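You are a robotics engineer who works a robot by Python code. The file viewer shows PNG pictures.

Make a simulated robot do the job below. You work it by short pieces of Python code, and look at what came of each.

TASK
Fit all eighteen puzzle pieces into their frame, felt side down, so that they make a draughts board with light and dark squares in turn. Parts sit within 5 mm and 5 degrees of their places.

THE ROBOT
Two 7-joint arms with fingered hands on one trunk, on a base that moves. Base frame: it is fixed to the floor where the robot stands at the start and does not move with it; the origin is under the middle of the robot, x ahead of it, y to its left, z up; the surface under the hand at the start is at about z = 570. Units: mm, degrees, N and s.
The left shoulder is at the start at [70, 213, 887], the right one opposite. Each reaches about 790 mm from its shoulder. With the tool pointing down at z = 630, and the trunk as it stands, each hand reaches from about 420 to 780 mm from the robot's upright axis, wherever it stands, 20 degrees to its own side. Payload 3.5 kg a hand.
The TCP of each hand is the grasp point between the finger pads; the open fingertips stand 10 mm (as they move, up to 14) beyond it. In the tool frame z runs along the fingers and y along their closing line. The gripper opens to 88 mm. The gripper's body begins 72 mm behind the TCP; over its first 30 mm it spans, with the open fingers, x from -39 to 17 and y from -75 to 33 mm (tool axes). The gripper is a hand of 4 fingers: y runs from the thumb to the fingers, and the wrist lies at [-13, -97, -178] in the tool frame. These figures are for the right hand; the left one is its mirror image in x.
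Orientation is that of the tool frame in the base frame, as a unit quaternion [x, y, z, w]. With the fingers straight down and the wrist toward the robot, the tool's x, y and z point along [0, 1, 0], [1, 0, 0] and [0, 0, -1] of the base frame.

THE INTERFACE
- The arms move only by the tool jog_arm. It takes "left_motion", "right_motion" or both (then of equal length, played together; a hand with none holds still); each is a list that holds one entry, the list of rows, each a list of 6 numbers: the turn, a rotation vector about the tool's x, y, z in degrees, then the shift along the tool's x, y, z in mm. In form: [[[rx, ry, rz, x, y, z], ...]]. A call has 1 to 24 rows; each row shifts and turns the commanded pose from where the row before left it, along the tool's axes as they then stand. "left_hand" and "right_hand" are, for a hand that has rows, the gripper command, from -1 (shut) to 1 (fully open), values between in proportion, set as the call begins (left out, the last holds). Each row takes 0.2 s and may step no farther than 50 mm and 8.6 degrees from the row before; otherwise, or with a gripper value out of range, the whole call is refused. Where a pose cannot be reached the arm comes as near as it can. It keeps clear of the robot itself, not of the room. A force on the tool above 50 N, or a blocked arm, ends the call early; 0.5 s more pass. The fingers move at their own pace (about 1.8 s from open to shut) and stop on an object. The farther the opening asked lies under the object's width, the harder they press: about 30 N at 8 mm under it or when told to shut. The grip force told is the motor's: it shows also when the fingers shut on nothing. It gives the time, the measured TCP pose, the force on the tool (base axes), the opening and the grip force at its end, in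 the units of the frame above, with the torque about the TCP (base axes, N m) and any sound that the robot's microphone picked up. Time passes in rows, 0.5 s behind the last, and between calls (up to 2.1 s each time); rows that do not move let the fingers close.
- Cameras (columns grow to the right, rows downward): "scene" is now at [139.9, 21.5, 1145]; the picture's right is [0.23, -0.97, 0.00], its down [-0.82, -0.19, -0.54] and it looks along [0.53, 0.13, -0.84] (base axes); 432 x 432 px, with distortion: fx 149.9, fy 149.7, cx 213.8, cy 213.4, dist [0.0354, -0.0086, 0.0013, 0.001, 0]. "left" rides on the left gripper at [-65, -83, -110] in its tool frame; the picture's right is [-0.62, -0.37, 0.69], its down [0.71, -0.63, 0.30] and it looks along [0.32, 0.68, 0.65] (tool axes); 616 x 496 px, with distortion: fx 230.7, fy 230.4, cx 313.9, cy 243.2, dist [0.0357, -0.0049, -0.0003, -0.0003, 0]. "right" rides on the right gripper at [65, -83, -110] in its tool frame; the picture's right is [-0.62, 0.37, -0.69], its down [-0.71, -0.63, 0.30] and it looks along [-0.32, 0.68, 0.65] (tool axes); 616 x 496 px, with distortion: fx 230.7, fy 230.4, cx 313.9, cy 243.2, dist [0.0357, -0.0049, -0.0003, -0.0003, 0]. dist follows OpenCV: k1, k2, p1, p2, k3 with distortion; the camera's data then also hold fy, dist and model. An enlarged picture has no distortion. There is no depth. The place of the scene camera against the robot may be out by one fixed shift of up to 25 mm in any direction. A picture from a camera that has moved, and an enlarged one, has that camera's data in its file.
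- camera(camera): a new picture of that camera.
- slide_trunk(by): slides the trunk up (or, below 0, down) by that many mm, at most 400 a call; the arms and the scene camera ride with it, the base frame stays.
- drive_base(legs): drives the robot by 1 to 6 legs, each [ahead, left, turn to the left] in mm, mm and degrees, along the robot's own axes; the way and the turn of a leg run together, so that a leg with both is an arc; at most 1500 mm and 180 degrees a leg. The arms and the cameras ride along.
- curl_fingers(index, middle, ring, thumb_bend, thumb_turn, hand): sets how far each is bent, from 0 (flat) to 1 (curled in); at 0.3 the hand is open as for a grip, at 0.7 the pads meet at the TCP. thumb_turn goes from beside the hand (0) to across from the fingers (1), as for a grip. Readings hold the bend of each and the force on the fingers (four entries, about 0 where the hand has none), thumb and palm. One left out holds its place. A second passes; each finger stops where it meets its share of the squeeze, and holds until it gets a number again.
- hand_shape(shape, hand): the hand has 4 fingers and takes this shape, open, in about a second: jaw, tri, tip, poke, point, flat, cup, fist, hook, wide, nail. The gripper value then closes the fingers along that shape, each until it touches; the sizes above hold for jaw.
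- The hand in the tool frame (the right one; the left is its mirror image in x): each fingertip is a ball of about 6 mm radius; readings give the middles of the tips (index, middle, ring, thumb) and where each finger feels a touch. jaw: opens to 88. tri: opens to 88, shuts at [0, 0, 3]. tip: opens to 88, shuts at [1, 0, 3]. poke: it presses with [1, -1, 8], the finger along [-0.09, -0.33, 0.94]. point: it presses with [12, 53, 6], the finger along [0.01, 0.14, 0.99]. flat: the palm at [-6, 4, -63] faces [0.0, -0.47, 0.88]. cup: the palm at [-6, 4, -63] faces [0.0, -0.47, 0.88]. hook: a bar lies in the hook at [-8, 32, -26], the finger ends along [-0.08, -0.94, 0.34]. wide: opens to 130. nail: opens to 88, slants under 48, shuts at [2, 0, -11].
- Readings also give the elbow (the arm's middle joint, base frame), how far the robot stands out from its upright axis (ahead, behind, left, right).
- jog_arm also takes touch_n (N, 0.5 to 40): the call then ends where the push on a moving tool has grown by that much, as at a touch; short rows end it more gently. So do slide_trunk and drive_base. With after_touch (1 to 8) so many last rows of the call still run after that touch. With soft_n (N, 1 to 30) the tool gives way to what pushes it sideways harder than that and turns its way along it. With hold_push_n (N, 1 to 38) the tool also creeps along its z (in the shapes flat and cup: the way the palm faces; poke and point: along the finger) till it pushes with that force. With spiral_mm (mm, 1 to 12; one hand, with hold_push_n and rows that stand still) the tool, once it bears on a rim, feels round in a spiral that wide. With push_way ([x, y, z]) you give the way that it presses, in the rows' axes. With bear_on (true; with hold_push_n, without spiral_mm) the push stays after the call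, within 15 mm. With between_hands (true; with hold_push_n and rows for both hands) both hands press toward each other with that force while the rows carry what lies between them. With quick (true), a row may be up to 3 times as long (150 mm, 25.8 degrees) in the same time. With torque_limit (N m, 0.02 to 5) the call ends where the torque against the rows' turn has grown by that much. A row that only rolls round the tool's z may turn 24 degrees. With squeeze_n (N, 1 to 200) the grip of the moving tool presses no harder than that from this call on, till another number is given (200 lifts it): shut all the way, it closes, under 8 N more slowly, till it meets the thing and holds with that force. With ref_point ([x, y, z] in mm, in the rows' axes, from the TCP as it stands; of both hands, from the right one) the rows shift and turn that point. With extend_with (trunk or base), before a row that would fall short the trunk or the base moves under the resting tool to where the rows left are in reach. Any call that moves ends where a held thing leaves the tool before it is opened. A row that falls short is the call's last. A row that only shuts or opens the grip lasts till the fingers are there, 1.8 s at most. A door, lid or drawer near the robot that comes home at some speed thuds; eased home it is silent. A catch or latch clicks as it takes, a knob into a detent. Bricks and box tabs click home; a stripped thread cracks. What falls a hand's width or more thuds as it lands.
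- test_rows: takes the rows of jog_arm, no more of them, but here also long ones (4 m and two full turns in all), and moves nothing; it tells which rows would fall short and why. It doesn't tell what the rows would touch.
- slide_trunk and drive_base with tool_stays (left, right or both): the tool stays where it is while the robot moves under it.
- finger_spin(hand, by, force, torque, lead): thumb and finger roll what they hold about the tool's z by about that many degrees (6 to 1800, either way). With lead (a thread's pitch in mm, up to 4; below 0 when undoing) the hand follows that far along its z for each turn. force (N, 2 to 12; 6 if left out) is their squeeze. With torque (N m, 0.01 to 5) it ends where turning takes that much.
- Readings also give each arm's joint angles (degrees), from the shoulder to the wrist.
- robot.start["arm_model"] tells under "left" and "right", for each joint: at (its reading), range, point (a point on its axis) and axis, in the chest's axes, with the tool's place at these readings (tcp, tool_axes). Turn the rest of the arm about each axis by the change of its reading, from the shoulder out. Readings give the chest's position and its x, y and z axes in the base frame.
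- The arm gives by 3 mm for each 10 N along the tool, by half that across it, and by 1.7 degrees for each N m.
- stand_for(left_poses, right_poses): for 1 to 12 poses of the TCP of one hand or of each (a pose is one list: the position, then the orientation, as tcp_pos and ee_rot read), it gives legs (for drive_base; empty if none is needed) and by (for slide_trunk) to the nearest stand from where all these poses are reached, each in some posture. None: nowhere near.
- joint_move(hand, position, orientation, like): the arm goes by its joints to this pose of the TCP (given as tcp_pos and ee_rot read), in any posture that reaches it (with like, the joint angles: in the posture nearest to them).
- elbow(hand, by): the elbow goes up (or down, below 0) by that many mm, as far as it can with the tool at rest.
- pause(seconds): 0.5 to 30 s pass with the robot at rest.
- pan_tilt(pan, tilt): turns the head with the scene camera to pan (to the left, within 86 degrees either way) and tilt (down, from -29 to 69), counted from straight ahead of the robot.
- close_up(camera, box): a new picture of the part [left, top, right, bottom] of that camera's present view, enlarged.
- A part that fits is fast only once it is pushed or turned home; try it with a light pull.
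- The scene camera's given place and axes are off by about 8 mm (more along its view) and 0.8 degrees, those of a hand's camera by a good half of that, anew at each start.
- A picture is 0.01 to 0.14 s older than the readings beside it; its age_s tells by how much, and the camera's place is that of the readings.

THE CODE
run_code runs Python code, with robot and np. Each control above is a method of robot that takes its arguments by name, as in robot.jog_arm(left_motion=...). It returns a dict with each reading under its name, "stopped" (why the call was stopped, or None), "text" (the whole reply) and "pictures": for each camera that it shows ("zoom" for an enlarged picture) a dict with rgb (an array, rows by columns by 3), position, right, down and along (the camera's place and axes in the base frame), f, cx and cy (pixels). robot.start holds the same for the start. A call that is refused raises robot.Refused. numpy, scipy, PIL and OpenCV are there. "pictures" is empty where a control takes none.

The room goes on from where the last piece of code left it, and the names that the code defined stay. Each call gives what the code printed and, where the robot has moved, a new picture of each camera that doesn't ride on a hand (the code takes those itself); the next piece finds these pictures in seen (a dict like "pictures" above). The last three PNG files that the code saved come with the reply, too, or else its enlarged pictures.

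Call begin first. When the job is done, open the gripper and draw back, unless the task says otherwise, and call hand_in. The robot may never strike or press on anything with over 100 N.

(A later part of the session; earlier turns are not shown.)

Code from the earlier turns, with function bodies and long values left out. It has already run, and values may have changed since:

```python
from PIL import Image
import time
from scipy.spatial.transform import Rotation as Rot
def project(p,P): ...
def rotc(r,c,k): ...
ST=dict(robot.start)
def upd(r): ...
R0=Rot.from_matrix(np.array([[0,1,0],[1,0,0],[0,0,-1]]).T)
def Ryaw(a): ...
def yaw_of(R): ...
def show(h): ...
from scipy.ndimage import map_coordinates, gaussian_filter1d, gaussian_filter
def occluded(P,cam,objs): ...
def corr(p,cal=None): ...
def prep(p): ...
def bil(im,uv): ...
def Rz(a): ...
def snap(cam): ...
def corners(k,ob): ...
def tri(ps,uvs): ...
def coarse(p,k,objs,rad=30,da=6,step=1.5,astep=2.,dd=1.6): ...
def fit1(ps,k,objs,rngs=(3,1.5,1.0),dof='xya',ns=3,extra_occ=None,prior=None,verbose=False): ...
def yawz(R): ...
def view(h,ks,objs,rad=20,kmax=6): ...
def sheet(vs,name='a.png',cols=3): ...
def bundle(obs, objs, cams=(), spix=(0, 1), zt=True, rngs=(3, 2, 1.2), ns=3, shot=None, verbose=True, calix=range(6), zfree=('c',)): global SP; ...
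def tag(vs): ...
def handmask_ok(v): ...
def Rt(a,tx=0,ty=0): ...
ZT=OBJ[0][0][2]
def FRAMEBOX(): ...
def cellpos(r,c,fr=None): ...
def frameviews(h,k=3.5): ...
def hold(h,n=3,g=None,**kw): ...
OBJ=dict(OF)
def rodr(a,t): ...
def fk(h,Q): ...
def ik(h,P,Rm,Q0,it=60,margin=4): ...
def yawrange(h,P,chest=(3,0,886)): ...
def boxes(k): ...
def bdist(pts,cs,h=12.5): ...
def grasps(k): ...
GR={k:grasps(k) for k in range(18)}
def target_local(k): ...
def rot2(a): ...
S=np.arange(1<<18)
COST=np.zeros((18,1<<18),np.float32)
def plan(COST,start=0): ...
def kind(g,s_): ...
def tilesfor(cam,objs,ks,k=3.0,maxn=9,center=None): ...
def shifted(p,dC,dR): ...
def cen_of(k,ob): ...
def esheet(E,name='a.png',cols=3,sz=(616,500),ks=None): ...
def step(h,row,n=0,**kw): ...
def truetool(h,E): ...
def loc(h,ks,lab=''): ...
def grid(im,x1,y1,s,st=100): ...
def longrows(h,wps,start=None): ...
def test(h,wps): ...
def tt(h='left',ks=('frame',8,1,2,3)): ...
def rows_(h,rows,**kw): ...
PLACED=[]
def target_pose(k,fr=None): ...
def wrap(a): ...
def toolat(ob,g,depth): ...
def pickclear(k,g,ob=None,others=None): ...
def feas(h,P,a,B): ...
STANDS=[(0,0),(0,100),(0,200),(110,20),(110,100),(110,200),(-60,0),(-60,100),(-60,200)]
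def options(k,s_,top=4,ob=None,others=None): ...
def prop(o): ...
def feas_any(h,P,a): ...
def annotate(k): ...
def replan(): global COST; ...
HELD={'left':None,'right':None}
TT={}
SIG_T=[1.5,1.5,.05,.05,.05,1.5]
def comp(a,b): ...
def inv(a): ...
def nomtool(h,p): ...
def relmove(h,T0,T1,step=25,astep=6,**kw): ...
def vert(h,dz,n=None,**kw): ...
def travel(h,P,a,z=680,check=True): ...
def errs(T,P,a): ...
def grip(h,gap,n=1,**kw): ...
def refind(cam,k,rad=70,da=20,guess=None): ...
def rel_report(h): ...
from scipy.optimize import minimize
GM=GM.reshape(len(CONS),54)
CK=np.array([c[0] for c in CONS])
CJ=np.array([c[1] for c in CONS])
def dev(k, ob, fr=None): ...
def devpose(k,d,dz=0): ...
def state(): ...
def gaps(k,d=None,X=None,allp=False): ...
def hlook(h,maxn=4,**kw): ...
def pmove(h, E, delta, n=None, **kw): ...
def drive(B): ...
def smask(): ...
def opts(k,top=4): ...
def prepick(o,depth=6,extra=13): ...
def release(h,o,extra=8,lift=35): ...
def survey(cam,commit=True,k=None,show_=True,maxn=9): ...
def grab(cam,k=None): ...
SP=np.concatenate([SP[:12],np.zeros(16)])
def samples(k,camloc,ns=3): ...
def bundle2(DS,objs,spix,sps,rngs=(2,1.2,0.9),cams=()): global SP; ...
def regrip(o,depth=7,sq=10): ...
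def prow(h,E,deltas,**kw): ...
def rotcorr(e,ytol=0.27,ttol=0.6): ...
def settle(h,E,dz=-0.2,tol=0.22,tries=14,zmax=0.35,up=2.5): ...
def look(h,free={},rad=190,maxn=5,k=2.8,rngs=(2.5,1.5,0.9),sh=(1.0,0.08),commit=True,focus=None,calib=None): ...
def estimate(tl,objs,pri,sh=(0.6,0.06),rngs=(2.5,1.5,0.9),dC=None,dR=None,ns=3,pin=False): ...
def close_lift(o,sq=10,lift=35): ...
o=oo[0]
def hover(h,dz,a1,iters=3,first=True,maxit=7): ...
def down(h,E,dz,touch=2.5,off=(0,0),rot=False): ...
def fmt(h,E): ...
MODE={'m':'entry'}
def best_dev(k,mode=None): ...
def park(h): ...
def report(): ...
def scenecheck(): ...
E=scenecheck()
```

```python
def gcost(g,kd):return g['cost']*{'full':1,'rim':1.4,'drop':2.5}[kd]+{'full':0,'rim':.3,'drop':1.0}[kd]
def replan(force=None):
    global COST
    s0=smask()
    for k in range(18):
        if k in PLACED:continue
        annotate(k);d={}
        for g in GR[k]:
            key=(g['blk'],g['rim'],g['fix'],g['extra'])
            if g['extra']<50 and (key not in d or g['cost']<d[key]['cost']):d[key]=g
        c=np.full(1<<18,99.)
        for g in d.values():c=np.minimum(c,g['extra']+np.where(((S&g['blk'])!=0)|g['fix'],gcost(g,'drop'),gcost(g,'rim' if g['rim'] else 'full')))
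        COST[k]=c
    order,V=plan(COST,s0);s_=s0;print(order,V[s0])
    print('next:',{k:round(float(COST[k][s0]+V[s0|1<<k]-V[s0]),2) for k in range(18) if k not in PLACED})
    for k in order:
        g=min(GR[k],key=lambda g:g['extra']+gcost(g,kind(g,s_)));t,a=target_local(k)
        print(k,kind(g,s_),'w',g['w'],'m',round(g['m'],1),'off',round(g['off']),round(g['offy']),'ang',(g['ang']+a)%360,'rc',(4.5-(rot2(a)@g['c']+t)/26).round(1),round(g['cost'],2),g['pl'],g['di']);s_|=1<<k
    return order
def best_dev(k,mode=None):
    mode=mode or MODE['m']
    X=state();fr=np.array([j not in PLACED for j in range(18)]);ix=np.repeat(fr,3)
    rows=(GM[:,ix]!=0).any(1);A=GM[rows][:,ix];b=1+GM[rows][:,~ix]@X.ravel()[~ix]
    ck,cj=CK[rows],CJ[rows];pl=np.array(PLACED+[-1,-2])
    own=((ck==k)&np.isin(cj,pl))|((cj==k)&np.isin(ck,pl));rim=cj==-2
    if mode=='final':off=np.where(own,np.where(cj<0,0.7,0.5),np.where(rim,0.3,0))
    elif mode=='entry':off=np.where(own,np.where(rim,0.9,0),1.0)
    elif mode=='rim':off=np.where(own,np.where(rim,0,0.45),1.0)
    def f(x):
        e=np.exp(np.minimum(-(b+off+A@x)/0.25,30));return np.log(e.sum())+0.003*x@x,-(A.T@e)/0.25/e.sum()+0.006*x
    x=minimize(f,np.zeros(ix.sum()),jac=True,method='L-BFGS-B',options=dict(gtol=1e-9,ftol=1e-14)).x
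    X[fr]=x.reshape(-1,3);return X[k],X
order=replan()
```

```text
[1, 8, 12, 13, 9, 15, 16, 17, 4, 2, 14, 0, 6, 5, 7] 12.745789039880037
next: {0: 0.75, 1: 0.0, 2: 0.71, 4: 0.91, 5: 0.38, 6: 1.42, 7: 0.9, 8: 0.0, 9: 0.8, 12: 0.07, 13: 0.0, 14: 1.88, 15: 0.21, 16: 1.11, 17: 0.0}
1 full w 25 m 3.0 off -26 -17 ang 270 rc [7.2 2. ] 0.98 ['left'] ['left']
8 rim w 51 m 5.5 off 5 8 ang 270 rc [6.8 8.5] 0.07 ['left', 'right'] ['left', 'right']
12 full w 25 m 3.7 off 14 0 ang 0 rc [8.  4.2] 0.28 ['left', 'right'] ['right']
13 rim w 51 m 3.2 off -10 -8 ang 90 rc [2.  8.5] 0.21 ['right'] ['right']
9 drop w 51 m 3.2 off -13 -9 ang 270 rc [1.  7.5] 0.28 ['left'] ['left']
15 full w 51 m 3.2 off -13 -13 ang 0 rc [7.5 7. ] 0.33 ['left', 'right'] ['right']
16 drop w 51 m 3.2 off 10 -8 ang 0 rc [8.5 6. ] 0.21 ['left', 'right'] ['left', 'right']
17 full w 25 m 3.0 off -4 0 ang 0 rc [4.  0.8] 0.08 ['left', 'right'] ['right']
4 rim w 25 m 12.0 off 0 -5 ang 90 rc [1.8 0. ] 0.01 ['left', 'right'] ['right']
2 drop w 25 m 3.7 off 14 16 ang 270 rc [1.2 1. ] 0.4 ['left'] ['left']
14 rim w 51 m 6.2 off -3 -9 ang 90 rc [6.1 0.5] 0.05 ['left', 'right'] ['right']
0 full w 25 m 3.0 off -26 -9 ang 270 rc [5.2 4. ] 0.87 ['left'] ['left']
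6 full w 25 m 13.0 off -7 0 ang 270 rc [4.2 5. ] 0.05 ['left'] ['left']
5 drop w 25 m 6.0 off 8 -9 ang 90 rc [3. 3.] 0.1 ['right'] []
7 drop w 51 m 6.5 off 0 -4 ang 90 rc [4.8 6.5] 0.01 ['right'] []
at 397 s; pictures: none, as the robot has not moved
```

```python
def options(k,s_,top=4,ob=None,others=None):
    ob=ob or OBJ[k];out=[];tg=target_pose(k)
    gs=sorted(GR[k],key=lambda g:gcost(g,kind(g,s_)));seen_=set()
    for g in gs:
        key=(g['ang'],kind(g,s_),g['w'],tuple((g['c']/13).round()))
        if key in seen_:continue
        cl=pickclear(k,g,ob,others)
        if cl<2:continue
        seen_.add(key)
        P0,a0=toolat(ob,g,5);P1,a1=toolat(tg,g,5);a0=wrap(a0);a1=wrap(a1)
        for h in('left','right'):
            s0=[B for B in STANDS if feas(h,P0,a0,B)>.85];s1=[B for B in STANDS if feas(h,P1,a1,B)>.85]
            if s0 and s1:out.append(dict(g=g,h=h,kind=kind(g,s_),a0=a0,a1=a1,s0=s0,s1=s1,cl=cl,P0=P0,P1=P1,cost=gcost(g,kind(g,s_))+0.3*(max(abs(a0),abs(a1))/150)**4))
    out.sort(key=lambda o:o['cost']);return out[:top]
DEPTH={'full':6.5,'rim':2.8,'drop':2.8}
def prepick(o,depth=None,extra=13):
    h,g=o['h'],o['g'];k=g['k'];depth=depth or DEPTH[o['kind']]
    if ST[h+'_shape']!='tri':upd(robot.hand_shape(shape='tri',hand=h))
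    grip(h,min(88,g['w']+extra))
    P,a=toolat(OBJ[k],g,depth);a=a+360*round((o['a0']-a)/360)
    travel(h,P+[0,0,32],a)
    for dz in(32,16,None):
        E=look(h,free={k:SIG_T},rngs=(3.5,2,1) if dz==32 else (2,1),maxn=2,rad=160)
        P,a=toolat(OBJ[k],g,depth);e=errs(E['T'],P,a)
        print('pick err',e.round(2),'inl',E['inl'][k],'/',E['tot'][k])
        if E['inl'][k]<25:esheet(E);raise RuntimeError('piece not seen')
        if dz==32:relmove(h,E['T'],(P+[0,0,16],Ryaw(a)))
        elif dz==16:
            if abs(e[:2]).max()>1.5:relmove(h,E['T'],(P+[0,0,16],Ryaw(a)));E=look(h,free={k:SIG_T},rngs=(2,1),maxn=2,rad=160)
            r=relmove(h,E['T'],(P,Ryaw(a)),step=4,touch_n=3)
            if r['stopped']:raise RuntimeError('touch on the way down')
    for i in range(6):
        if abs(e[2])<(0.45 if depth<5.5 else 1.2) and abs(e[:2]).max()<0.9:break
        d=E['T'][1].inv().apply(e[:3]*0.7);rows_(h,[[0,0,0,d[0],d[1],-2.5],[0,0,0,0,0,d[2]+2.5]])
        E=look(h,free={k:SIG_T},rngs=(2,1),maxn=2,rad=160)
        P,a=toolat(OBJ[k],g,depth);e=errs(E['T'],P,a);print('  err',e.round(2))
        if ST[h+'_ft_force'][2]>3:raise RuntimeError('tips touch something')
    return E
def pick(o,depth=None,**kw):
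    prepick(o,depth,**kw);return close_lift(o)
def enter(h,E,z_h,z_in,tries=4):
    for t in range(tries):
        E=down(h,E,z_in)
        if E['ok']:return E
        print('  did not enter; back up');prow(h,E,[[0,0,z_h-E['dev'][2],0,0,0]])
        E=hover(h,z_h,None,iters=2,first=False)
    esheet(E);raise RuntimeError('no entry')
def place(o,final=True):
    h,k,kd=o['h'],o['g']['k'],o['kind'];g=gaps(k,np.zeros(3));nb=set(g)-{-2};rim=-2 in g
    if nb:
        MODE['m']='entry';E=hover(h,20.5,o['a1'],iters=2);E=enter(h,E,20.5,14)
    if kd=='drop':
        MODE['m']='rim' if rim else 'final'
        return settle(h,E,dz=11.6,zmax=0.4,tol=0.3,tries=8) if final else E
    MODE['m']='rim'
    if not nb:E=hover(h,12,o['a1'],iters=2)
    elif rim:E=down(h,E,11.5,rot=True)
    E=enter(h,E,12,5.5)
    MODE['m']='final'
    if kd=='full':E=down(h,E,1.5,rot=True)
    return settle(h,E,dz=-0.2 if kd=='full' else 2.3,zmax=0.4,tol=0.25,tries=10) if final else E
oo=opts(13);o=oo[0]
print(test('right',[(o['P0']+[0,0,40],Ryaw(a)) for a in(-30,-60,o['a0'])]+[(o['P0']+(o['P1']-o['P0'])*t+[0,0,70],Ryaw(o['a0']+(o['a1']-o['a0'])*t)) for t in np.linspace(0,1,10)]+[(o['P1'],Ryaw(o['a1']))])['text'][:300])
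E=pick(o);esheet(E)
```

```text
right rim cost 0.63 w 51 m 3.2 off -10 -8 yaw -89->85 cl 7 both [(110, 20), (110, 100), (110, 200)]
   right rim cost 0.66 w 25 m 3.0 off -12 -5 yaw 91->-95 cl 5 both ([(110, 20), (110, 100)], [(110, 200)])
   right rim cost 1.02 w 25 m 3.7 off 20 5 yaw -89->85 cl 7 both [(110, 20), (110, 100), (110, 200)]
   right rim cost 1.15 w 25 m 6.7 off 23 5 yaw -89->85 cl 7 both [(110, 20), (110, 100), (110, 200)]
every row is in reach
right fingertips at the last pose, as now bent (base frame): [[576.0, 64.0, 595.0], [591.0, 63.0, 596.0], [602.0, 21.0, 646.0], [579.0, -9.0, 596.0]]
pick err [ -2.81  -2.54 -32.99   0.15  -0.24  -0.37] inl 77 / 78
pick err [  1.85  -0.09 -15.43   0.03   0.14   0.15] inl 63 / 65
pick err [ 0.85  1.02  0.09  0.14 -0.04 -0.21] inl 67 / 71
  err [ 1.16 -0.39 -0.15  0.18  0.02 -0.22]
  err [ 0.06 -0.85 -0.22  0.05  0.05 -0.26]
view bias [0.26 0.26 0.3 ] [ 0.68 -0.2   0.15]
in hand: cen [-10.35  -6.97   9.42] tilt [ 0.05 -0.04] yaw 89.73 gap 65.9 gf 0.0 [0.0, 0.1, 0.0, 0.0, 0.0, 0.2]
in hand: cen [-10.28  -9.99   9.05] tilt [-0.96 -1.16] yaw 89.74 gap 45.3 gf 10.2 [4.2, 5.3, 0.1, 0.0, 9.5, 0.0]
inl 73 / 79 z 604.2
at 411 s; pictures: scene, a.png
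```

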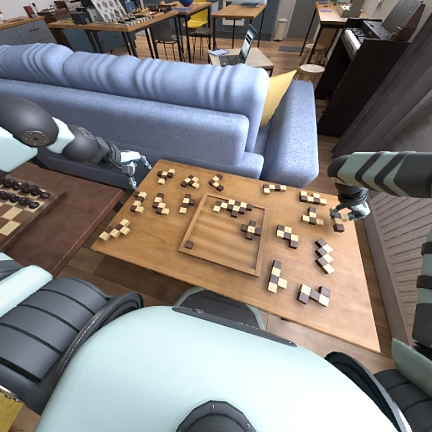

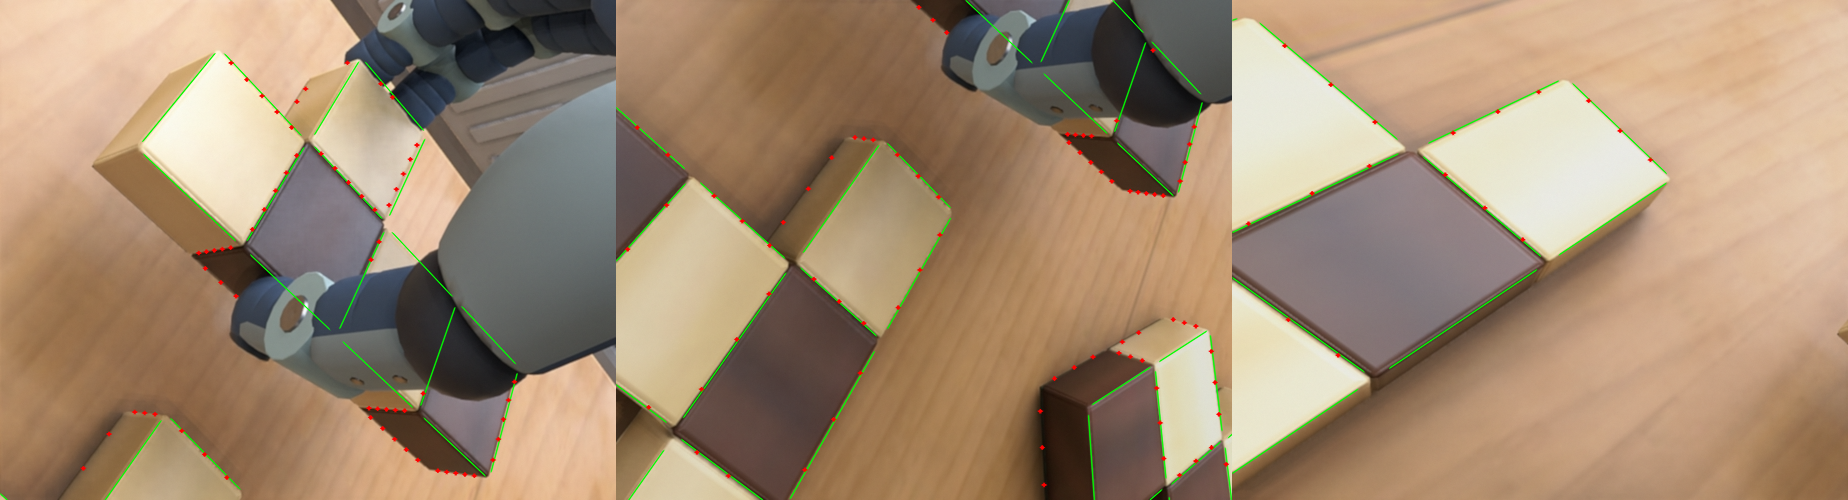

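```python
E=place(o);esheet(E)
```

```text
hover dev [-0.05 -0.2  28.14  0.37  1.27 -0.87] gaps {3: 0.27, -2: -0.01} inl 161 F [0.3, -0.3, 0.7] | tool [ 0.  -0.3 85.9] hand [-0.7 -1.3 88.7]
 hover dev [ 0.17 -0.56 21.17  0.24  0.4   0.21] gaps {3: 1.09, -2: 0.26} inl 165 F [-0.5, 0.5, -0.3] | tool [ 0.9 -0.1 86.9] hand [-0.3 -1.3 88.8]
 hover dev [ 1.44 -0.83 21.15  0.2   0.42  0.29] gaps {3: 1.44, -2: -0.53} inl 160 F [0.9, -0.6, 0.1] | tool [ 0.9 -0.1 86.9] hand [-0.3 -1.4 88.9]
 hover dev [ 1.8  -1.28 20.49  0.26  0.29  1.17] gaps {3: 2.13, -2: -1.27} inl 168 F [0.3, 0.3, 0.2] | tool [ 0.9 -0.1 86.9] hand [-0.3 -1.2 89.7]
 hover dev [ 1.72 -0.63 20.41  0.3  -0.    0.74] gaps {3: 1.41, -2: -0.94} inl 156 F [-0.7, -0.1, -0.2] | tool [ 1.1 -0.2 86.1] hand [-0.4 -1.2 90.1]
 hover dev [ 0.06 -0.24 21.37  0.65 -1.3  -0.68] gaps {3: 0.42, -2: 0.13} inl 155 F [-0.9, -0.1, 0.0] | tool [ 1.  -0.2 85.7] hand [-0.7  0.3 89.1]
 hover dev [ 0.38 -0.06 20.53  0.35 -0.29 -0.07] gaps {3: 0.62, -2: 0.61} inl 180 F [-0.6, 0.6, -0.4] | tool [-0.1 -0.4 86.6] hand [-0.8  0.4 88.8]
goal [ 0.41 -0.36  0.26] mean [ 0.42 -0.28 20.51] gaps at goal {3: 1.05, -2: 0.42}
to 14.0: dev [ 0.15 -0.36 12.97  0.52 -0.4   0.25] gaps {3: 1.03, -2: 0.43} inl 148 F [0.2, -0.2, -0.1] | tool [ 0.  -0.4 86.6] hand [-0.9  0.4 89.1]
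to 11.5: dev [-0.22  0.05 11.18  0.45 -0.38  0.29] gaps {3: 0.66, -2: 0.81} inl 155 F [-0.3, -1.2, -1.0] | tool [ 0.  -0.4 86.6] hand [-0.9  0.4 89.1]
to 5.5: dev [ 0.68 -0.56  5.19  0.4  -0.51  0.26] gaps {3: 1.3, -2: 0.22} inl 137 F [0.0, -0.7, -0.2] | tool [ 0.  -0.5 86.6] hand [-0.8  0.5 89.1]
 try 0 dev [-0.28 -0.33  1.84  0.24 -0.58 -0.17] gaps {3: 0.85, -2: 0.51} inl 90 F [0.1, 0.0, -0.5] | tool [ 0.  -0.5 86.1] hand [-0.7  0.6 89.2]
accepted
at 428 s; pictures: scene, a.png
```

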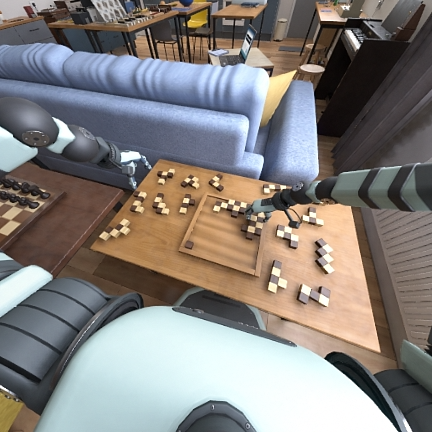

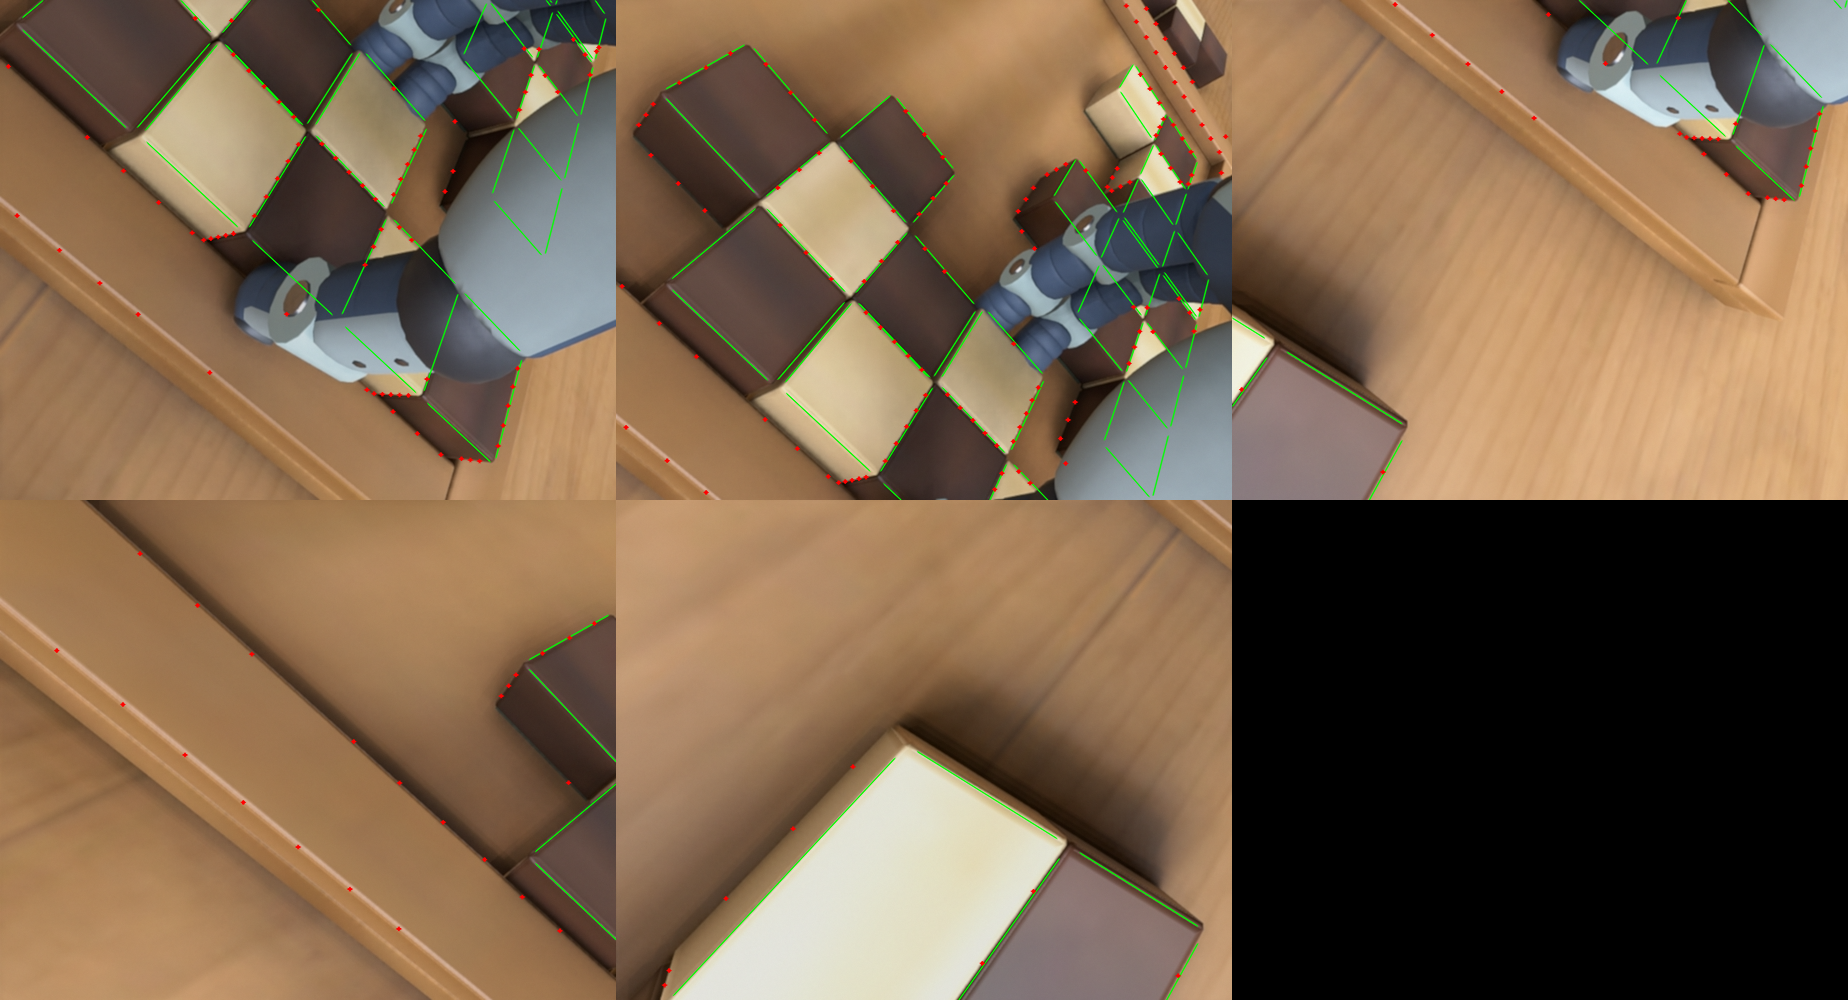

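```python
def measure(p,k,objs,rng=3.0,ns=3,q=None,types=tuple(range(8)),extra_occ=None):
    q=q or corr(p);pp,RR=objs[k];Rm=RR.as_matrix()
    A,T,O,Y,D=samples(k,(q['position']-pp)@Rm,ns)
    P=(A@SP)@Rm.T+pp;Tw=T@Rm.T;Ow=O@Rm.T
    uv=project(q,P);h,w=p['rgb'].shape[:2]
    dep=(P-q['position'])@q['along']
    ok=(dep>30)&(uv[:,0]>4)&(uv[:,0]<w-5)&(uv[:,1]>4)&(uv[:,1]<h-5)&np.isin(Y,types)
    if ok.sum()==0:return None
    A,Y,D,P,Tw,Ow,uv=A[ok],Y[ok],D[ok],P[ok],Tw[ok],Ow[ok],uv[ok]
    near={j:o for j,o in objs.items() if j=='frame' or k=='frame' or np.linalg.norm(cen_of(j,o)-cen_of(k,objs[k]))<150}
    hl=SP[0]*0.42/ns*0.9
    P2=P+0.6*Ow*(Y[:,None]%4!=0)*(Y[:,None]!=2)
    oc=occluded(np.concatenate([P2-hl*Tw,P2+hl*Tw]),q['position'],near);ok=~(oc[:len(P)]|oc[len(P):])
    wf=np.ones(len(P))
    if k!='frame':
        # an outline with a neighbour right behind it is a dark slit, not a clean edge
        Pn=P+2.2*Ow*[1,1,0]/np.maximum(1e-6,np.linalg.norm(Ow[:,:2],axis=1,keepdims=True));slit=np.zeros(len(P),bool)
        for j,o in near.items():
            if j in(k,'frame'):continue
            L=o[1].inv().apply(Pn-o[0]);d=np.maximum(abs(L[:,None,:2]-boxes(j)[None])-12.5,0).max(2).min(1)
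            slit|=(d<0.6)&(L[:,2]<21)&(L[:,2]>-1)
        slit&=(Y==1)|(Y==3);ok&=~(slit&D);wf[slit]=0.6
    if ok.sum()==0:return None
    A,Y,D,P,Tw,Ow,uv,wf=A[ok],Y[ok],D[ok],P[ok],Tw[ok],Ow[ok],uv[ok],wf[ok]
    tv=project(q,P+Tw*hl)-uv;tn=tv/np.linalg.norm(tv,axis=1,keepdims=True)
    nv=np.stack([-tn[:,1],tn[:,0]],1);ov=project(q,P+Ow)-uv
    nv*=np.sign((nv*ov).sum(1))[:,None]
    vd=P-q['position'];vd/=np.linalg.norm(vd,axis=1,keepdims=True)
    m=np.cross(vd,Tw);m/=np.linalg.norm(m,axis=1,keepdims=True)
    sc=abs(((project(q,P+m)-uv)*nv).sum(1))
    Rp=np.maximum(rng*sc,2.0);K=int(np.ceil(Rp.max()*2))+8
    ds=np.arange(-K,K+1)*0.5;ts=np.linspace(-1,1,7)
    pts=uv[:,None,None]+ds[None,:,None,None]*nv[:,None,None]+ts[None,None,:,None]*tv[:,None,None]
    pr=bil(prep(p),pts).mean(2)
    lum=pr@np.array([.35,.5,.15])
    ls=((Y==1)|(Y==3))&~D&(wf==1)
    lum[ls]=0.35*lum[ls]+2.5*(pr[ls]@np.array([-.5,1,-.35]))
    gr=gaussian_filter1d(lum,1.5,axis=1,order=1)*2
    sign=np.where(D,1.,-1.)[:,None];g2=gr*sign
    sco=np.where(abs(ds)[None]<=Rp[:,None],g2,-1)
    i=(sco*np.exp(-0.25*(ds[None]/Rp[:,None])**2)).argmax(1);ii=np.arange(len(i));i=np.clip(i,1,len(ds)-2)
    a,b,c=g2[ii,i-1],g2[ii,i],g2[ii,i+1]
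    off=ds[i]+0.5*np.clip((a-c)/(2*(a-2*b+c)-1e-9),-1,1)
    good=(b>=a)&(b>=c)&(b>np.where(ls,4.0,3.0))
    i0=np.clip(i-6,0,len(ds)-1);i1=np.clip(i+6,0,len(ds)-1)
    cin,cout=pr[ii,i0],pr[ii,i1]
    if p['cam']!='scene':
        for cc in(cin,cout): good&=~((cc[:,2]>cc[:,0]+6)|((cc[:,1]>cc[:,0]-2)&(cc[:,2]>cc[:,0]-12)&(cc[:,0]<200)))
    f=uv+off[:,None]*nv
    good&=(f[:,0]>3)&(f[:,0]<w-4)&(f[:,1]>3)&(f[:,1]<h-4)
    if good.sum()==0:return None
    sc2=sc/np.where(wf<1,2.0,1.0)
    return dict(p=p,k=k,A=A[good],Y=Y[good],D=D[good],f=f[good],n=nv[good],sc=sc2[good],str=b[good],off=(off/sc)[good],cin=cin[good],cout=cout[good])
def hlook(h,maxn=4,**kw):
    k,old=HELD[h];E=look(h,maxn=maxn,rad=170,**kw)
    for j in PLACED:
        if E['inl'].get(j,0)>=20:
            d0=dev(j,OBJ[j]);d1=dev(j,E['objs'][j]);s=E['sd'][j][[0,1,5]];K=np.clip(0.25**2/(0.25**2+(2*s)**2),0,.6)
            df=(d1-d0)[[0,1,5]]
            if abs(df).max()>0.35:K=np.ones(3);print('   (piece %s moved by %s)'%(j,df.round(2)))
            OBJ[j]=devpose(j,d0[[0,1,5]]+K*df)
    new=HELD[h][1];dr=(new[1]*old[1].inv()).as_rotvec();dc=cen_of(k,new)-cen_of(k,old)
    big=np.linalg.norm(dc)>0.6 or np.degrees(np.linalg.norm(dr))>0.9
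    K=1.0 if big else 0.5;r=Rot.from_rotvec(K*dr);c=cen_of(k,old)
    HELD[h]=(k,(c+K*dc+r.apply(old[0]-c),r*old[1]));OBJ[k]=E['objs'][k]=comp(E['T'],HELD[h][1])
    E['dev']=dev(k,E['objs'][k]);return E
t0=time.time();E=hlook('right');print(fmt('right',E),time.time()-t0)
E=release('right',o);esheet(E)
```

```text
dev [-0.22 -0.27  1.77  0.28 -0.63 -0.16] gaps {3: 0.8, -2: 0.58} inl 84 F [0.1, 0.0, -0.5] | tool [ 0.  -0.5 86.2] hand [-0.8  0.6 89.2] 7.035486459732056
free fit [-0.43  0.07 -0.01  0.23  0.11  0.23] flat fit [-0.42  0.08  0.    0.02  0.04  0.16] inl 76 / 76 sd [0.16 0.07 0.08]
gaps {3: 0.54, -2: 0.95}
at 431 s; pictures: scene, a.png
```

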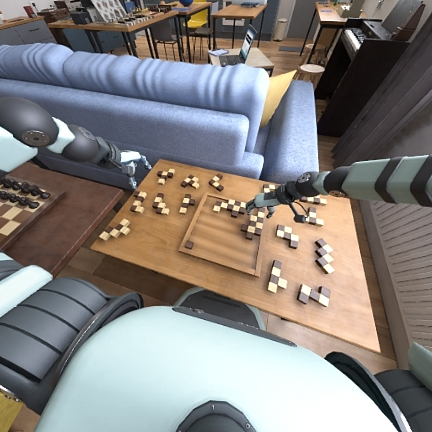

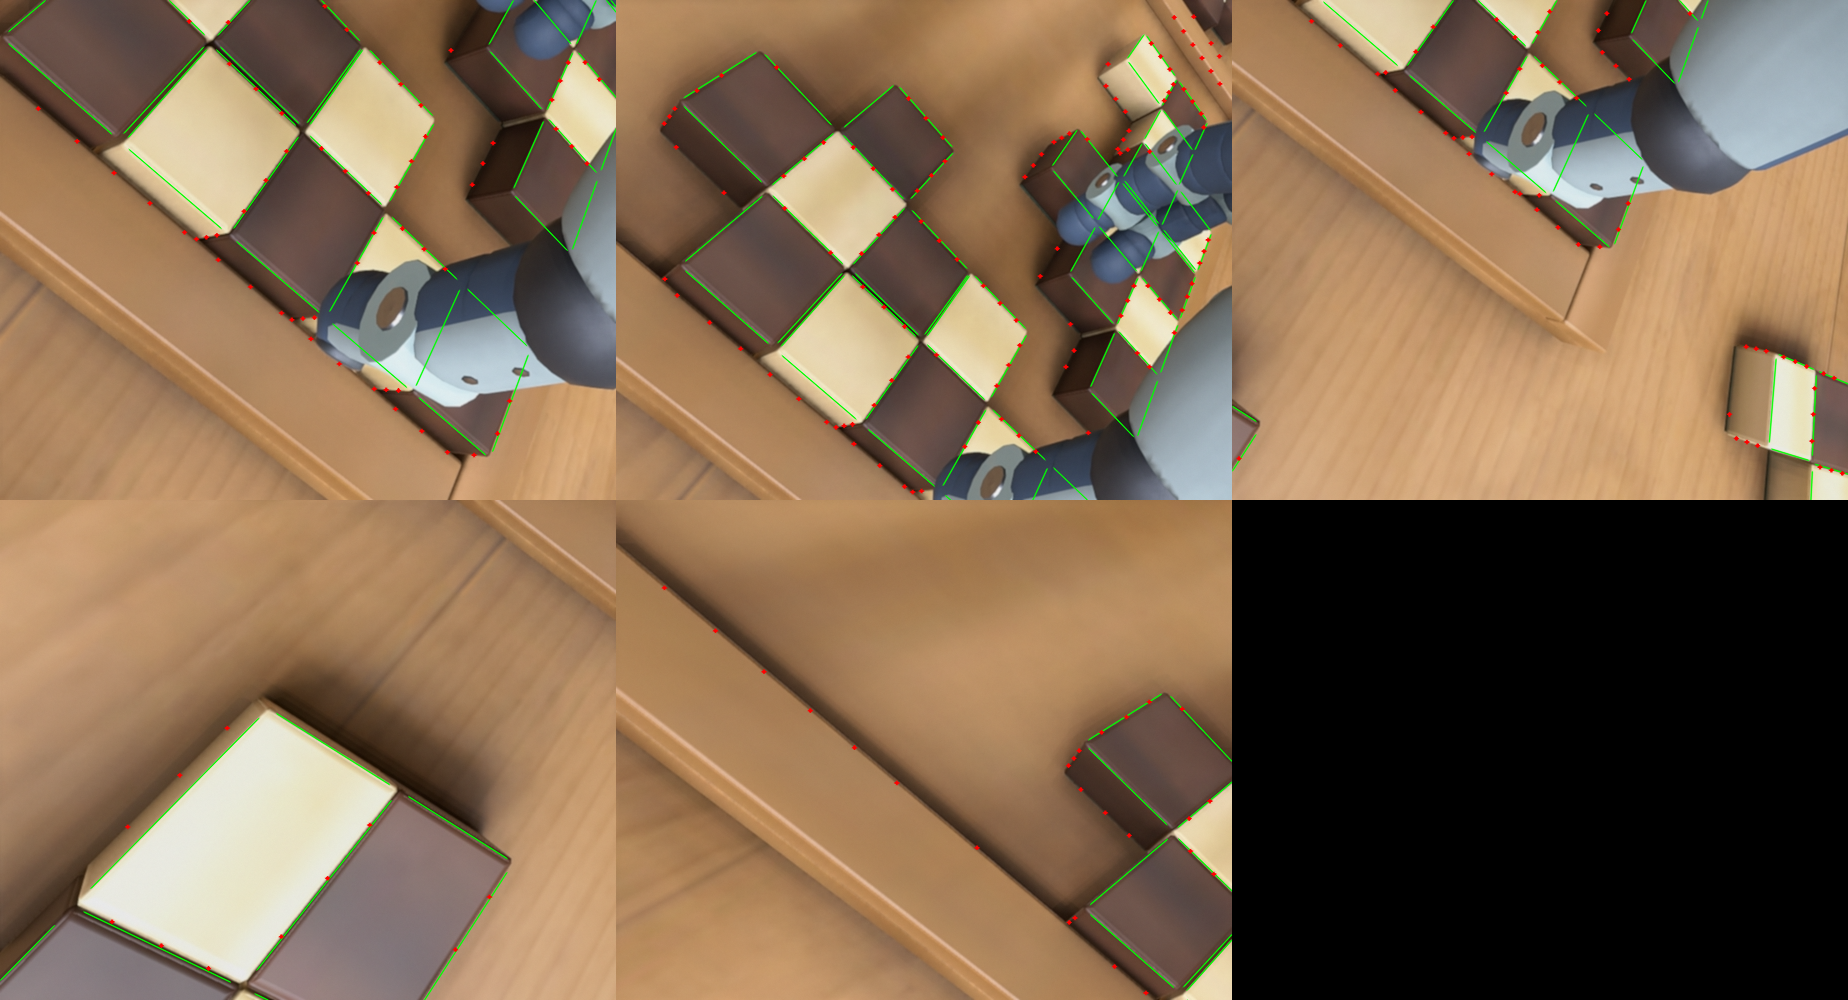

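```python
park('right');E=survey('scene')
def stage_opts(k,spot,B,hs=('left','right'),top=5,kinds=None):
    # grip A here, set down at spot with some turn, grip B (the best one for placing)
    s_=smask();tg=target_pose(k);others=[j for j in range(18) if j not in PLACED]
    fin=[]
    for g in sorted(GR[k],key=lambda g:gcost(g,kind(g,s_))):
        P1,a1=toolat(tg,g,5);a1=wrap(a1)
        for h in('left','right'):
            if feas_any(h,P1,a1) and abs(a1)<150 and not any(f[0]['ang']==g['ang'] and f[1]==h for f in fin):fin.append((g,h,a1))
    for g,h,a1 in fin[:4]:print('final grip',h,kind(g,s_),'ang',g['ang'],'w',g['w'],'m %.1f'%g['m'],'off %.0f %.0f'%(g['off'],g['offy']),'a1 %.0f'%a1,'cost %.2f'%gcost(g,kind(g,s_)))
    out=[]
    for g in sorted(GR[k],key=lambda g:g['cost']):
        P0,a0=toolat(OBJ[k],g,5);a0=wrap(a0);cl=pickclear(k,g,others=others)
        if cl<3:continue
        for h in hs:
            if feas(h,P0,a0,B)>.85 and not any(o['g']['ang']==g['ang'] and o['h']==h for o in out):out.append(dict(g=g,h=h,kind='full',a0=a0,P0=P0,cl=cl))
    for o in out[:top]:g=o['g'];print('first grip',o['h'],'ang',g['ang'],'w',g['w'],'m %.1f'%g['m'],'off %.0f %.0f'%(g['off'],g['offy']),'a0 %.0f'%o['a0'],o['P0'].round(),'cl %.0f'%o['cl'])
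    return fin,out
oo=opts(9);print(oo[0]['P0'],yawz(OBJ[9][1]))
fin,out=stage_opts(9,None,(112,101))
```

```text
scene dC [-0.84  1.14 -0.72] [-0.08 -0.07  0.01] frame inl 169 c 8 [ 0.08 -0.05  0.11]
   10 was [0.76 1.17 0.22] now [0.75 0.93 0.1 ] sd [0.14 0.08 0.13] 81 / 81
   3 was [-0.15 -0.11 -0.43] now [-0.1   0.06 -0.97] sd [0.14 0.1  0.19] 47 / 47
   11 was [0.93 0.41 0.28] now [0.95 0.47 0.04] sd [0.15 0.09 0.13] 67 / 67
   13 was [-0.42  0.08  0.16] now [-0.5   0.1   0.03] sd [0.18 0.09 0.14] 30 / 30
   left drop cost 1.75 w 51 m 3.2 off -13 -9 yaw 76->-95 cl 93 both [(110, 20)]
   left drop cost 2.34 w 51 m 3.7 off 17 17 yaw 76->-95 cl 64 both [(110, 20), (110, 100)]
   left drop cost 2.38 w 51 m 3.5 off -20 -9 yaw 76->-95 cl 93 both [(110, 20)]
   left drop cost 2.65 w 51 m 3.5 off 20 17 yaw 76->-95 cl 61 both [(0, 0), (0, 100), (110, 20), (110, 100)]
[407.774 578.026 585.504] -13.981306108750179
final grip left drop ang 90 w 51 m 3.2 off -13 -9 a1 -95 cost 1.70
final grip right drop ang 270 w 51 m 3.2 off -13 -17 a1 85 cost 1.98
final grip left drop ang 180 w 51 m 3.2 off 22 -26 a1 -5 cost 3.28
final grip right drop ang 180 w 51 m 3.2 off 22 -26 a1 -5 cost 3.28
first grip left ang 270 w 51 m 3.2 off -13 -17 a0 -104 [427. 547. 586.] cl 76
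first grip left ang 90 w 51 m 3.7 off 17 17 a0 76 [431. 546. 586.] cl 64
first grip left ang 180 w 51 m 3.2 off 22 -26 a0 166 [398. 594. 586.] cl 77
first grip left ang 0 w 77 m 3.2 off 4 -13 a0 -14 [430. 559. 586.] cl 29
at 436 s; pictures: scene, 1870_zoom.png, 1871_zoom.png, 1872_zoom.png
```

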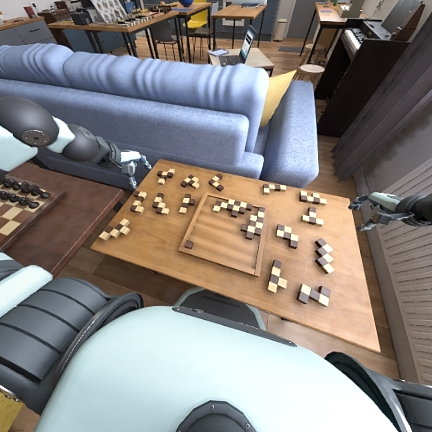

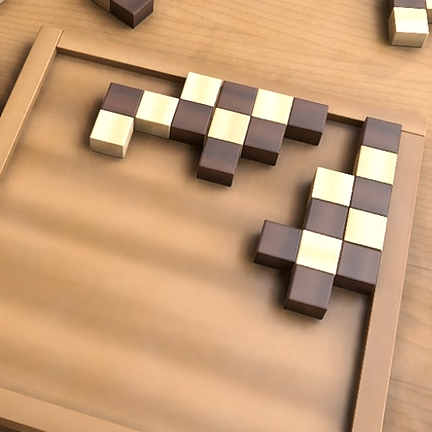

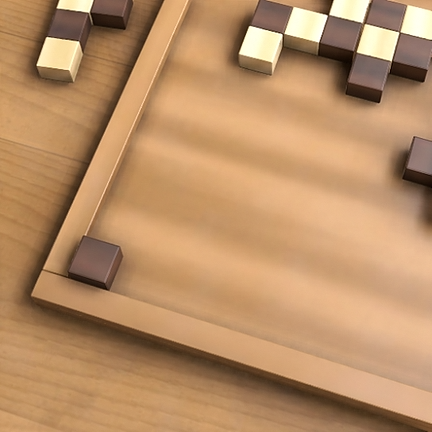

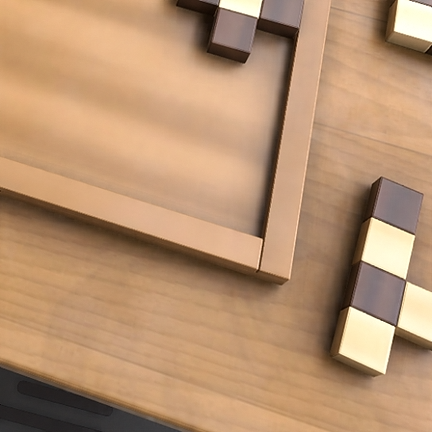

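```python
def setdown(o,xy,a):
    h,k=o['h'],o['g']['k'];T=(np.array([xy[0],xy[1],0.]),Ryaw(a));ob=comp(T,HELD[h][1]);c=cen_of(k,ob)
    P=np.array([xy[0]-(c[0]-xy[0]),xy[1]-(c[1]-xy[1]),ZT+9-c[2]]);ob=comp((P,Ryaw(a)),HELD[h][1])
    W=corners(k,ob);dmin=min(bdist(OBJ[j][1].inv().apply(W-OBJ[j][0])[:,:2],boxes(j)) for j in range(18) if j!=k)
    dfr=bdist(OBJ['frame'][1].inv().apply(W-OBJ['frame'][0])[:,:2],np.zeros((1,2)),148);print('clear of pieces %.0f frame %.0f'%(dmin,dfr),'min x',W[:,0].min().round())
    assert min(dmin,dfr)>8
    travel(h,P+[0,0,14],a,z=655)
    E=look(h,maxn=3,rngs=(4,2,1));ob=E['objs'][k];c=cen_of(k,ob)
    rv=np.cross(ob[1].apply([0,0,1]),[0,0,1]);r=Rot.from_rotvec(rv);T=E['T']
    relmove(h,T,(c+[0,0,ZT+9+3-c[2]]+r.apply(T[0]-c),r*T[1]),step=6)
    TT.pop(h);vert(h,-4.5,n=4,touch_n=1.5)
    E=look(h,maxn=2);print('set z %.1f'%(cen_of(k,OBJ[k])[2]-9-ZT),ST[h+'_ft_force'])
    grip(h,min(88,o['g']['w']+11),n=2);HELD[h]=None
    OBJ[k]=(np.array([*OBJ[k][0][:2],ZT]),Rz(yawz(OBJ[k][1])))
    vert(h,8,n=2);vert(h,30)
    E=look(h,free={k:SIG_T},maxn=3);print('staged',OBJ[k][0].round(1),round(yawz(OBJ[k][1]),1),E['inl'][k]);return E
o1=out[1]
E=pick(o1);show('left')
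E=setdown(o1,(470,410),-30)
oo=opts(9)
```

```text
pick err [ -2.17   1.12 -33.89   0.     0.05  -0.09] inl 77 / 77
pick err [  0.    -0.76 -15.56   0.08  -0.    -0.16] inl 64 / 64
pick err [ 0.56  0.26 -0.75  0.01 -0.07  0.22] inl 50 / 50
view bias [ 0.03  0.08 -0.08] [ 0.03 -0.22 -0.18]
in hand: cen [16.56 17.64  6.2 ] tilt [0.   0.09] yaw -89.77 gap 65.2 gf 0.0 [0.0, 0.0, 0.0, 0.0, 0.0, 0.0]
in hand: cen [16.52 14.87  6.4 ] tilt [-0.16  0.96] yaw -91.54 gap 47.1 gf 9.8 [4.5, 5.1, 0.1, 0.0, 9.5, 0.0]
inl 43 / 44 z 604.3
left [427.6 543.  618.9] yaw 75.64 z-axis [-0.002  0.    -1.   ] F [-0.1, 0.4, -0.8] gap 47.1 q [145.1, 43.3, -1.0, 136.1, 62.3, 24.7, 53.2]
clear of pieces 3 frame 71 min x 419.0
Traceback (most recent call last):
  File "code61", line 20, in <module>
    E=setdown(o1,(470,410),-30)
  File "code61", line 7, in setdown
    assert min(dmin,dfr)>8
           ^^^^^^^^^^^^^^^
AssertionError
at 448 s; pictures: scene, 1895_zoom.png, 1900_zoom.png, 1902_zoom.png
```

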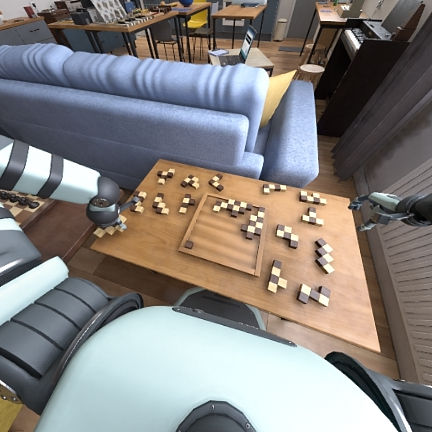

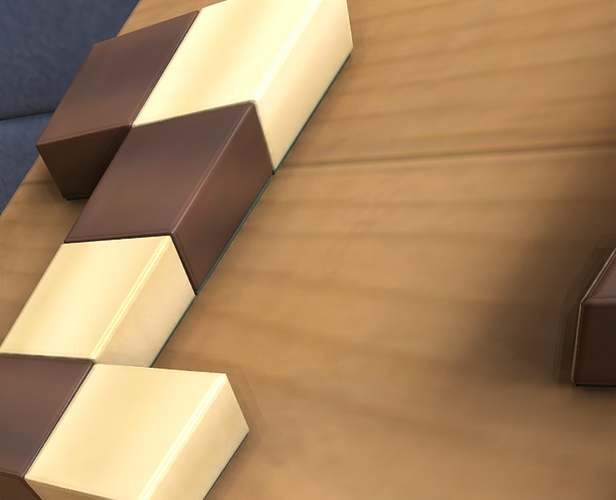

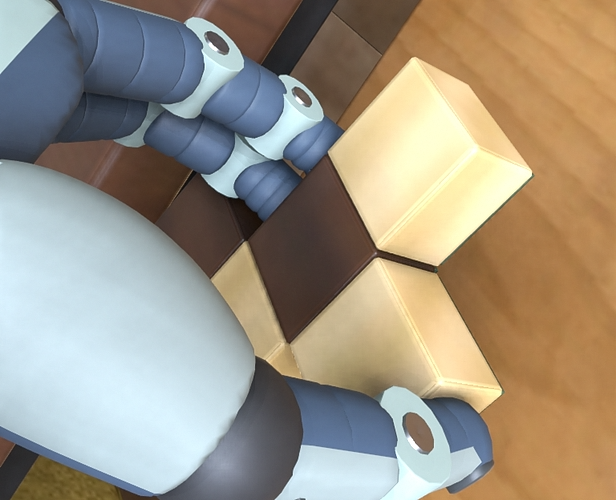

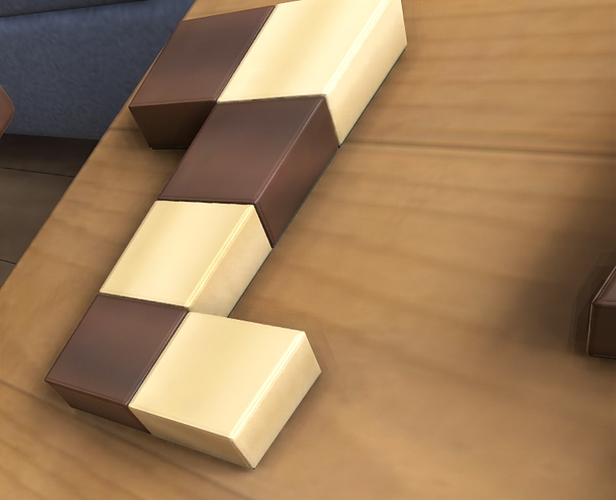

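```python
print(ST['left_elbow'])
E=setdown(o1,(430,440),-30)
oo=opts(9);print(ST['left_elbow'])
Image.fromarray(E['p']['rgb']).save('a.png')
```

```text
[324.3, 516.8, 1044.9]
clear of pieces 45 frame 98 min x 379.0
Traceback (most recent call last):
  File "code62", line 3, in <module>
    E=setdown(o1,(430,440),-30)
  File "code61", line 8, in setdown
    travel(h,P+[0,0,14],a,z=655)
    ~~~~~~^^^^^^^^^^^^^^^^^^^^^^
  File "code31", line 54, in travel
    if 'every row is in reach' not in t:raise RuntimeError(t)
                                        ^^^^^^^^^^^^^^^^^^^^^
RuntimeError: left hand would fall short: row 3, 4, 5, 6, 7, 8 (row 3: joint 4 at its end (1 is at the shoulder); short by 20.0 mm and 18.0 degrees; another posture of the arm reaches the last pose; with extend_with the robot looks for a place from which the rows are in reach)
left fingertips at the last pose, as now bent (base frame): [[429.0, 416.0, 595.0], [436.0, 428.0, 595.0], [418.0, 455.0, 653.0], [382.0, 452.0, 595.0]]
at 448 s; pictures: scene
```

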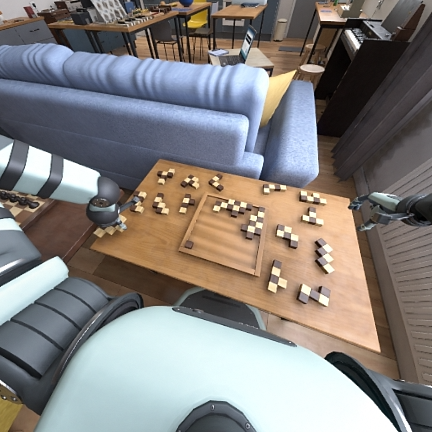

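```python
vert('left',45);drive((10,100))
E=setdown(o1,(430,440),-30)
oo=opts(9);print(ST['left_elbow'])
Image.fromarray(E['p']['rgb']).save('a.png')
```

```text
drive None [1.1, 99.3, 0.1] [5.1, 100.8, 888.6]
clear of pieces 45 frame 98 min x 379.0
set z -0.2 [-0.2, 0.8, 0.8]
staged [426.5 394.6 569.5] -122.6 104
   left drop cost 1.75 w 51 m 3.2 off -13 -9 yaw -33->-95 cl 45 both [(110, 20)]
   left drop cost 2.34 w 51 m 3.7 off 17 17 yaw -33->-95 cl 83 both [(110, 20)]
   left drop cost 2.38 w 51 m 3.5 off -20 -9 yaw -33->-95 cl 40 both [(110, 20), (110, 100)]
   left drop cost 2.65 w 51 m 3.5 off 20 17 yaw -33->-95 cl 85 both [(0, 0), (0, 100), (110, 20)]
[218.0, 491.7, 1070.9]
at 463 s; pictures: scene, a.png
```

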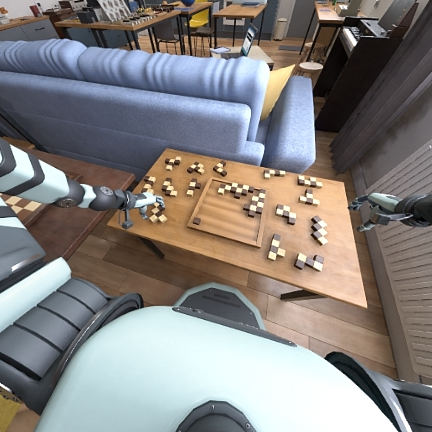

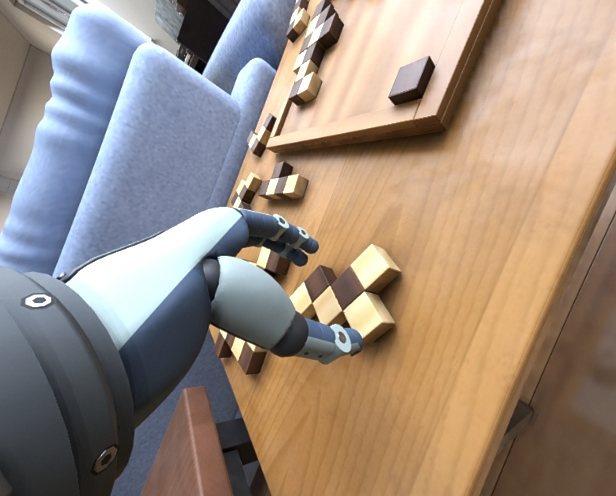

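```python
o=oo[0];E=pick(o);vert('left',50);drive((100,35))
E=place(o);esheet(E)
```

```text
pick err [  1.54  -1.73 -29.53  -0.1   -0.06   0.17] inl 114 / 114
pick err [ -0.76  -0.1  -16.18  -0.1   -0.1    0.14] inl 99 / 99
pick err [-0.12  0.85 -0.55 -0.09 -0.07  0.14] inl 86 / 86
  err [ 0.7   0.22 -0.27 -0.11 -0.08  0.13]
view bias [-0.11 -0.    0.13] [0.19 0.11 0.06]
in hand: cen [-12.44  -8.13   9.47] tilt [-0.01  0.04] yaw -89.92 gap 63.9 gf 0.1 [0.1, 0.0, 0.1, 0.1, 0.0, 0.0]
in hand: cen [-12.59  -9.11   9.52] tilt [-0.3  -1.27] yaw -89.44 gap 46.3 gf 10.4 [4.5, 4.8, 0.1, 0.0, 9.5, 0.1]
inl 93 / 93 z 604.3
drive None [100.6, 37.0, -0.3] [102.6, 36.1, 889.4]
   (piece 11 moved by [ 0.1  -0.02 -0.4 ])
 hover dev [ 1.02  2.71 29.94 -0.14 -1.26 -0.11] gaps {3: 1.76, 11: -1.3, 13: 2.47, -2: 0.0} inl 166 F [-0.9, 0.4, 0.0] | tool [ -0.1  -0.1 -94.9] hand [  0.   -1.4 -89.7]
 hover dev [ 0.18  0.65 20.48  0.19 -0.55 -0.15] gaps {3: 0.99, 11: 0.75, 13: 1.36, -2: 0.85} inl 151 F [0.1, 0.4, -1.3] | tool [ -0.8   0.3 -95. ] hand [ -0.   -1.4 -89.7]
 hover dev [ 0.45  0.11 21.06  0.09 -0.   -0.13] gaps {3: 1.29, 11: 1.24, 13: 0.84, -2: 0.57} inl 174 F [0.2, 0.0, -0.5] | tool [ -1.4   0.2 -94.9] hand [ -0.   -1.4 -89.7]
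goal [ 0.38  0.26 -0.1 ] mean [ 0.42  0.19 20.78] gaps at goal {3: 1.2, 11: 1.06, 13: 1.02, -2: 0.64}
to 14.0: dev [ 0.41  0.6  13.71  0.11  0.   -0.16] gaps {3: 1.27, 11: 0.74, 13: 1.32, -2: 0.62} inl 163 F [-0.1, 0.8, -0.7] | tool [ -1.4   0.2 -95. ] hand [ -0.   -1.4 -89.7]
 try 0 dev [ 0.15 -0.14 11.78  0.15 -0.01 -0.16] gaps {3: 1.04, 11: 1.39, 13: 0.57, -2: 0.88} inl 162 F [0.1, -0.6, -0.3] | tool [ -1.4   0.2 -95. ] hand [  0.   -1.4 -89.7]
 try 1 dev [-0.1   0.33 11.09  0.11 -0.07 -0.12] gaps {3: 0.77, 11: 0.88, 13: 1.07, -2: 1.12} inl 146 F [0.2, -0.3, -0.7] | tool [ -1.3   0.2 -94.9] hand [  0.   -1.4 -89.7]
accepted
at 484 s; pictures: scene, a.png
```

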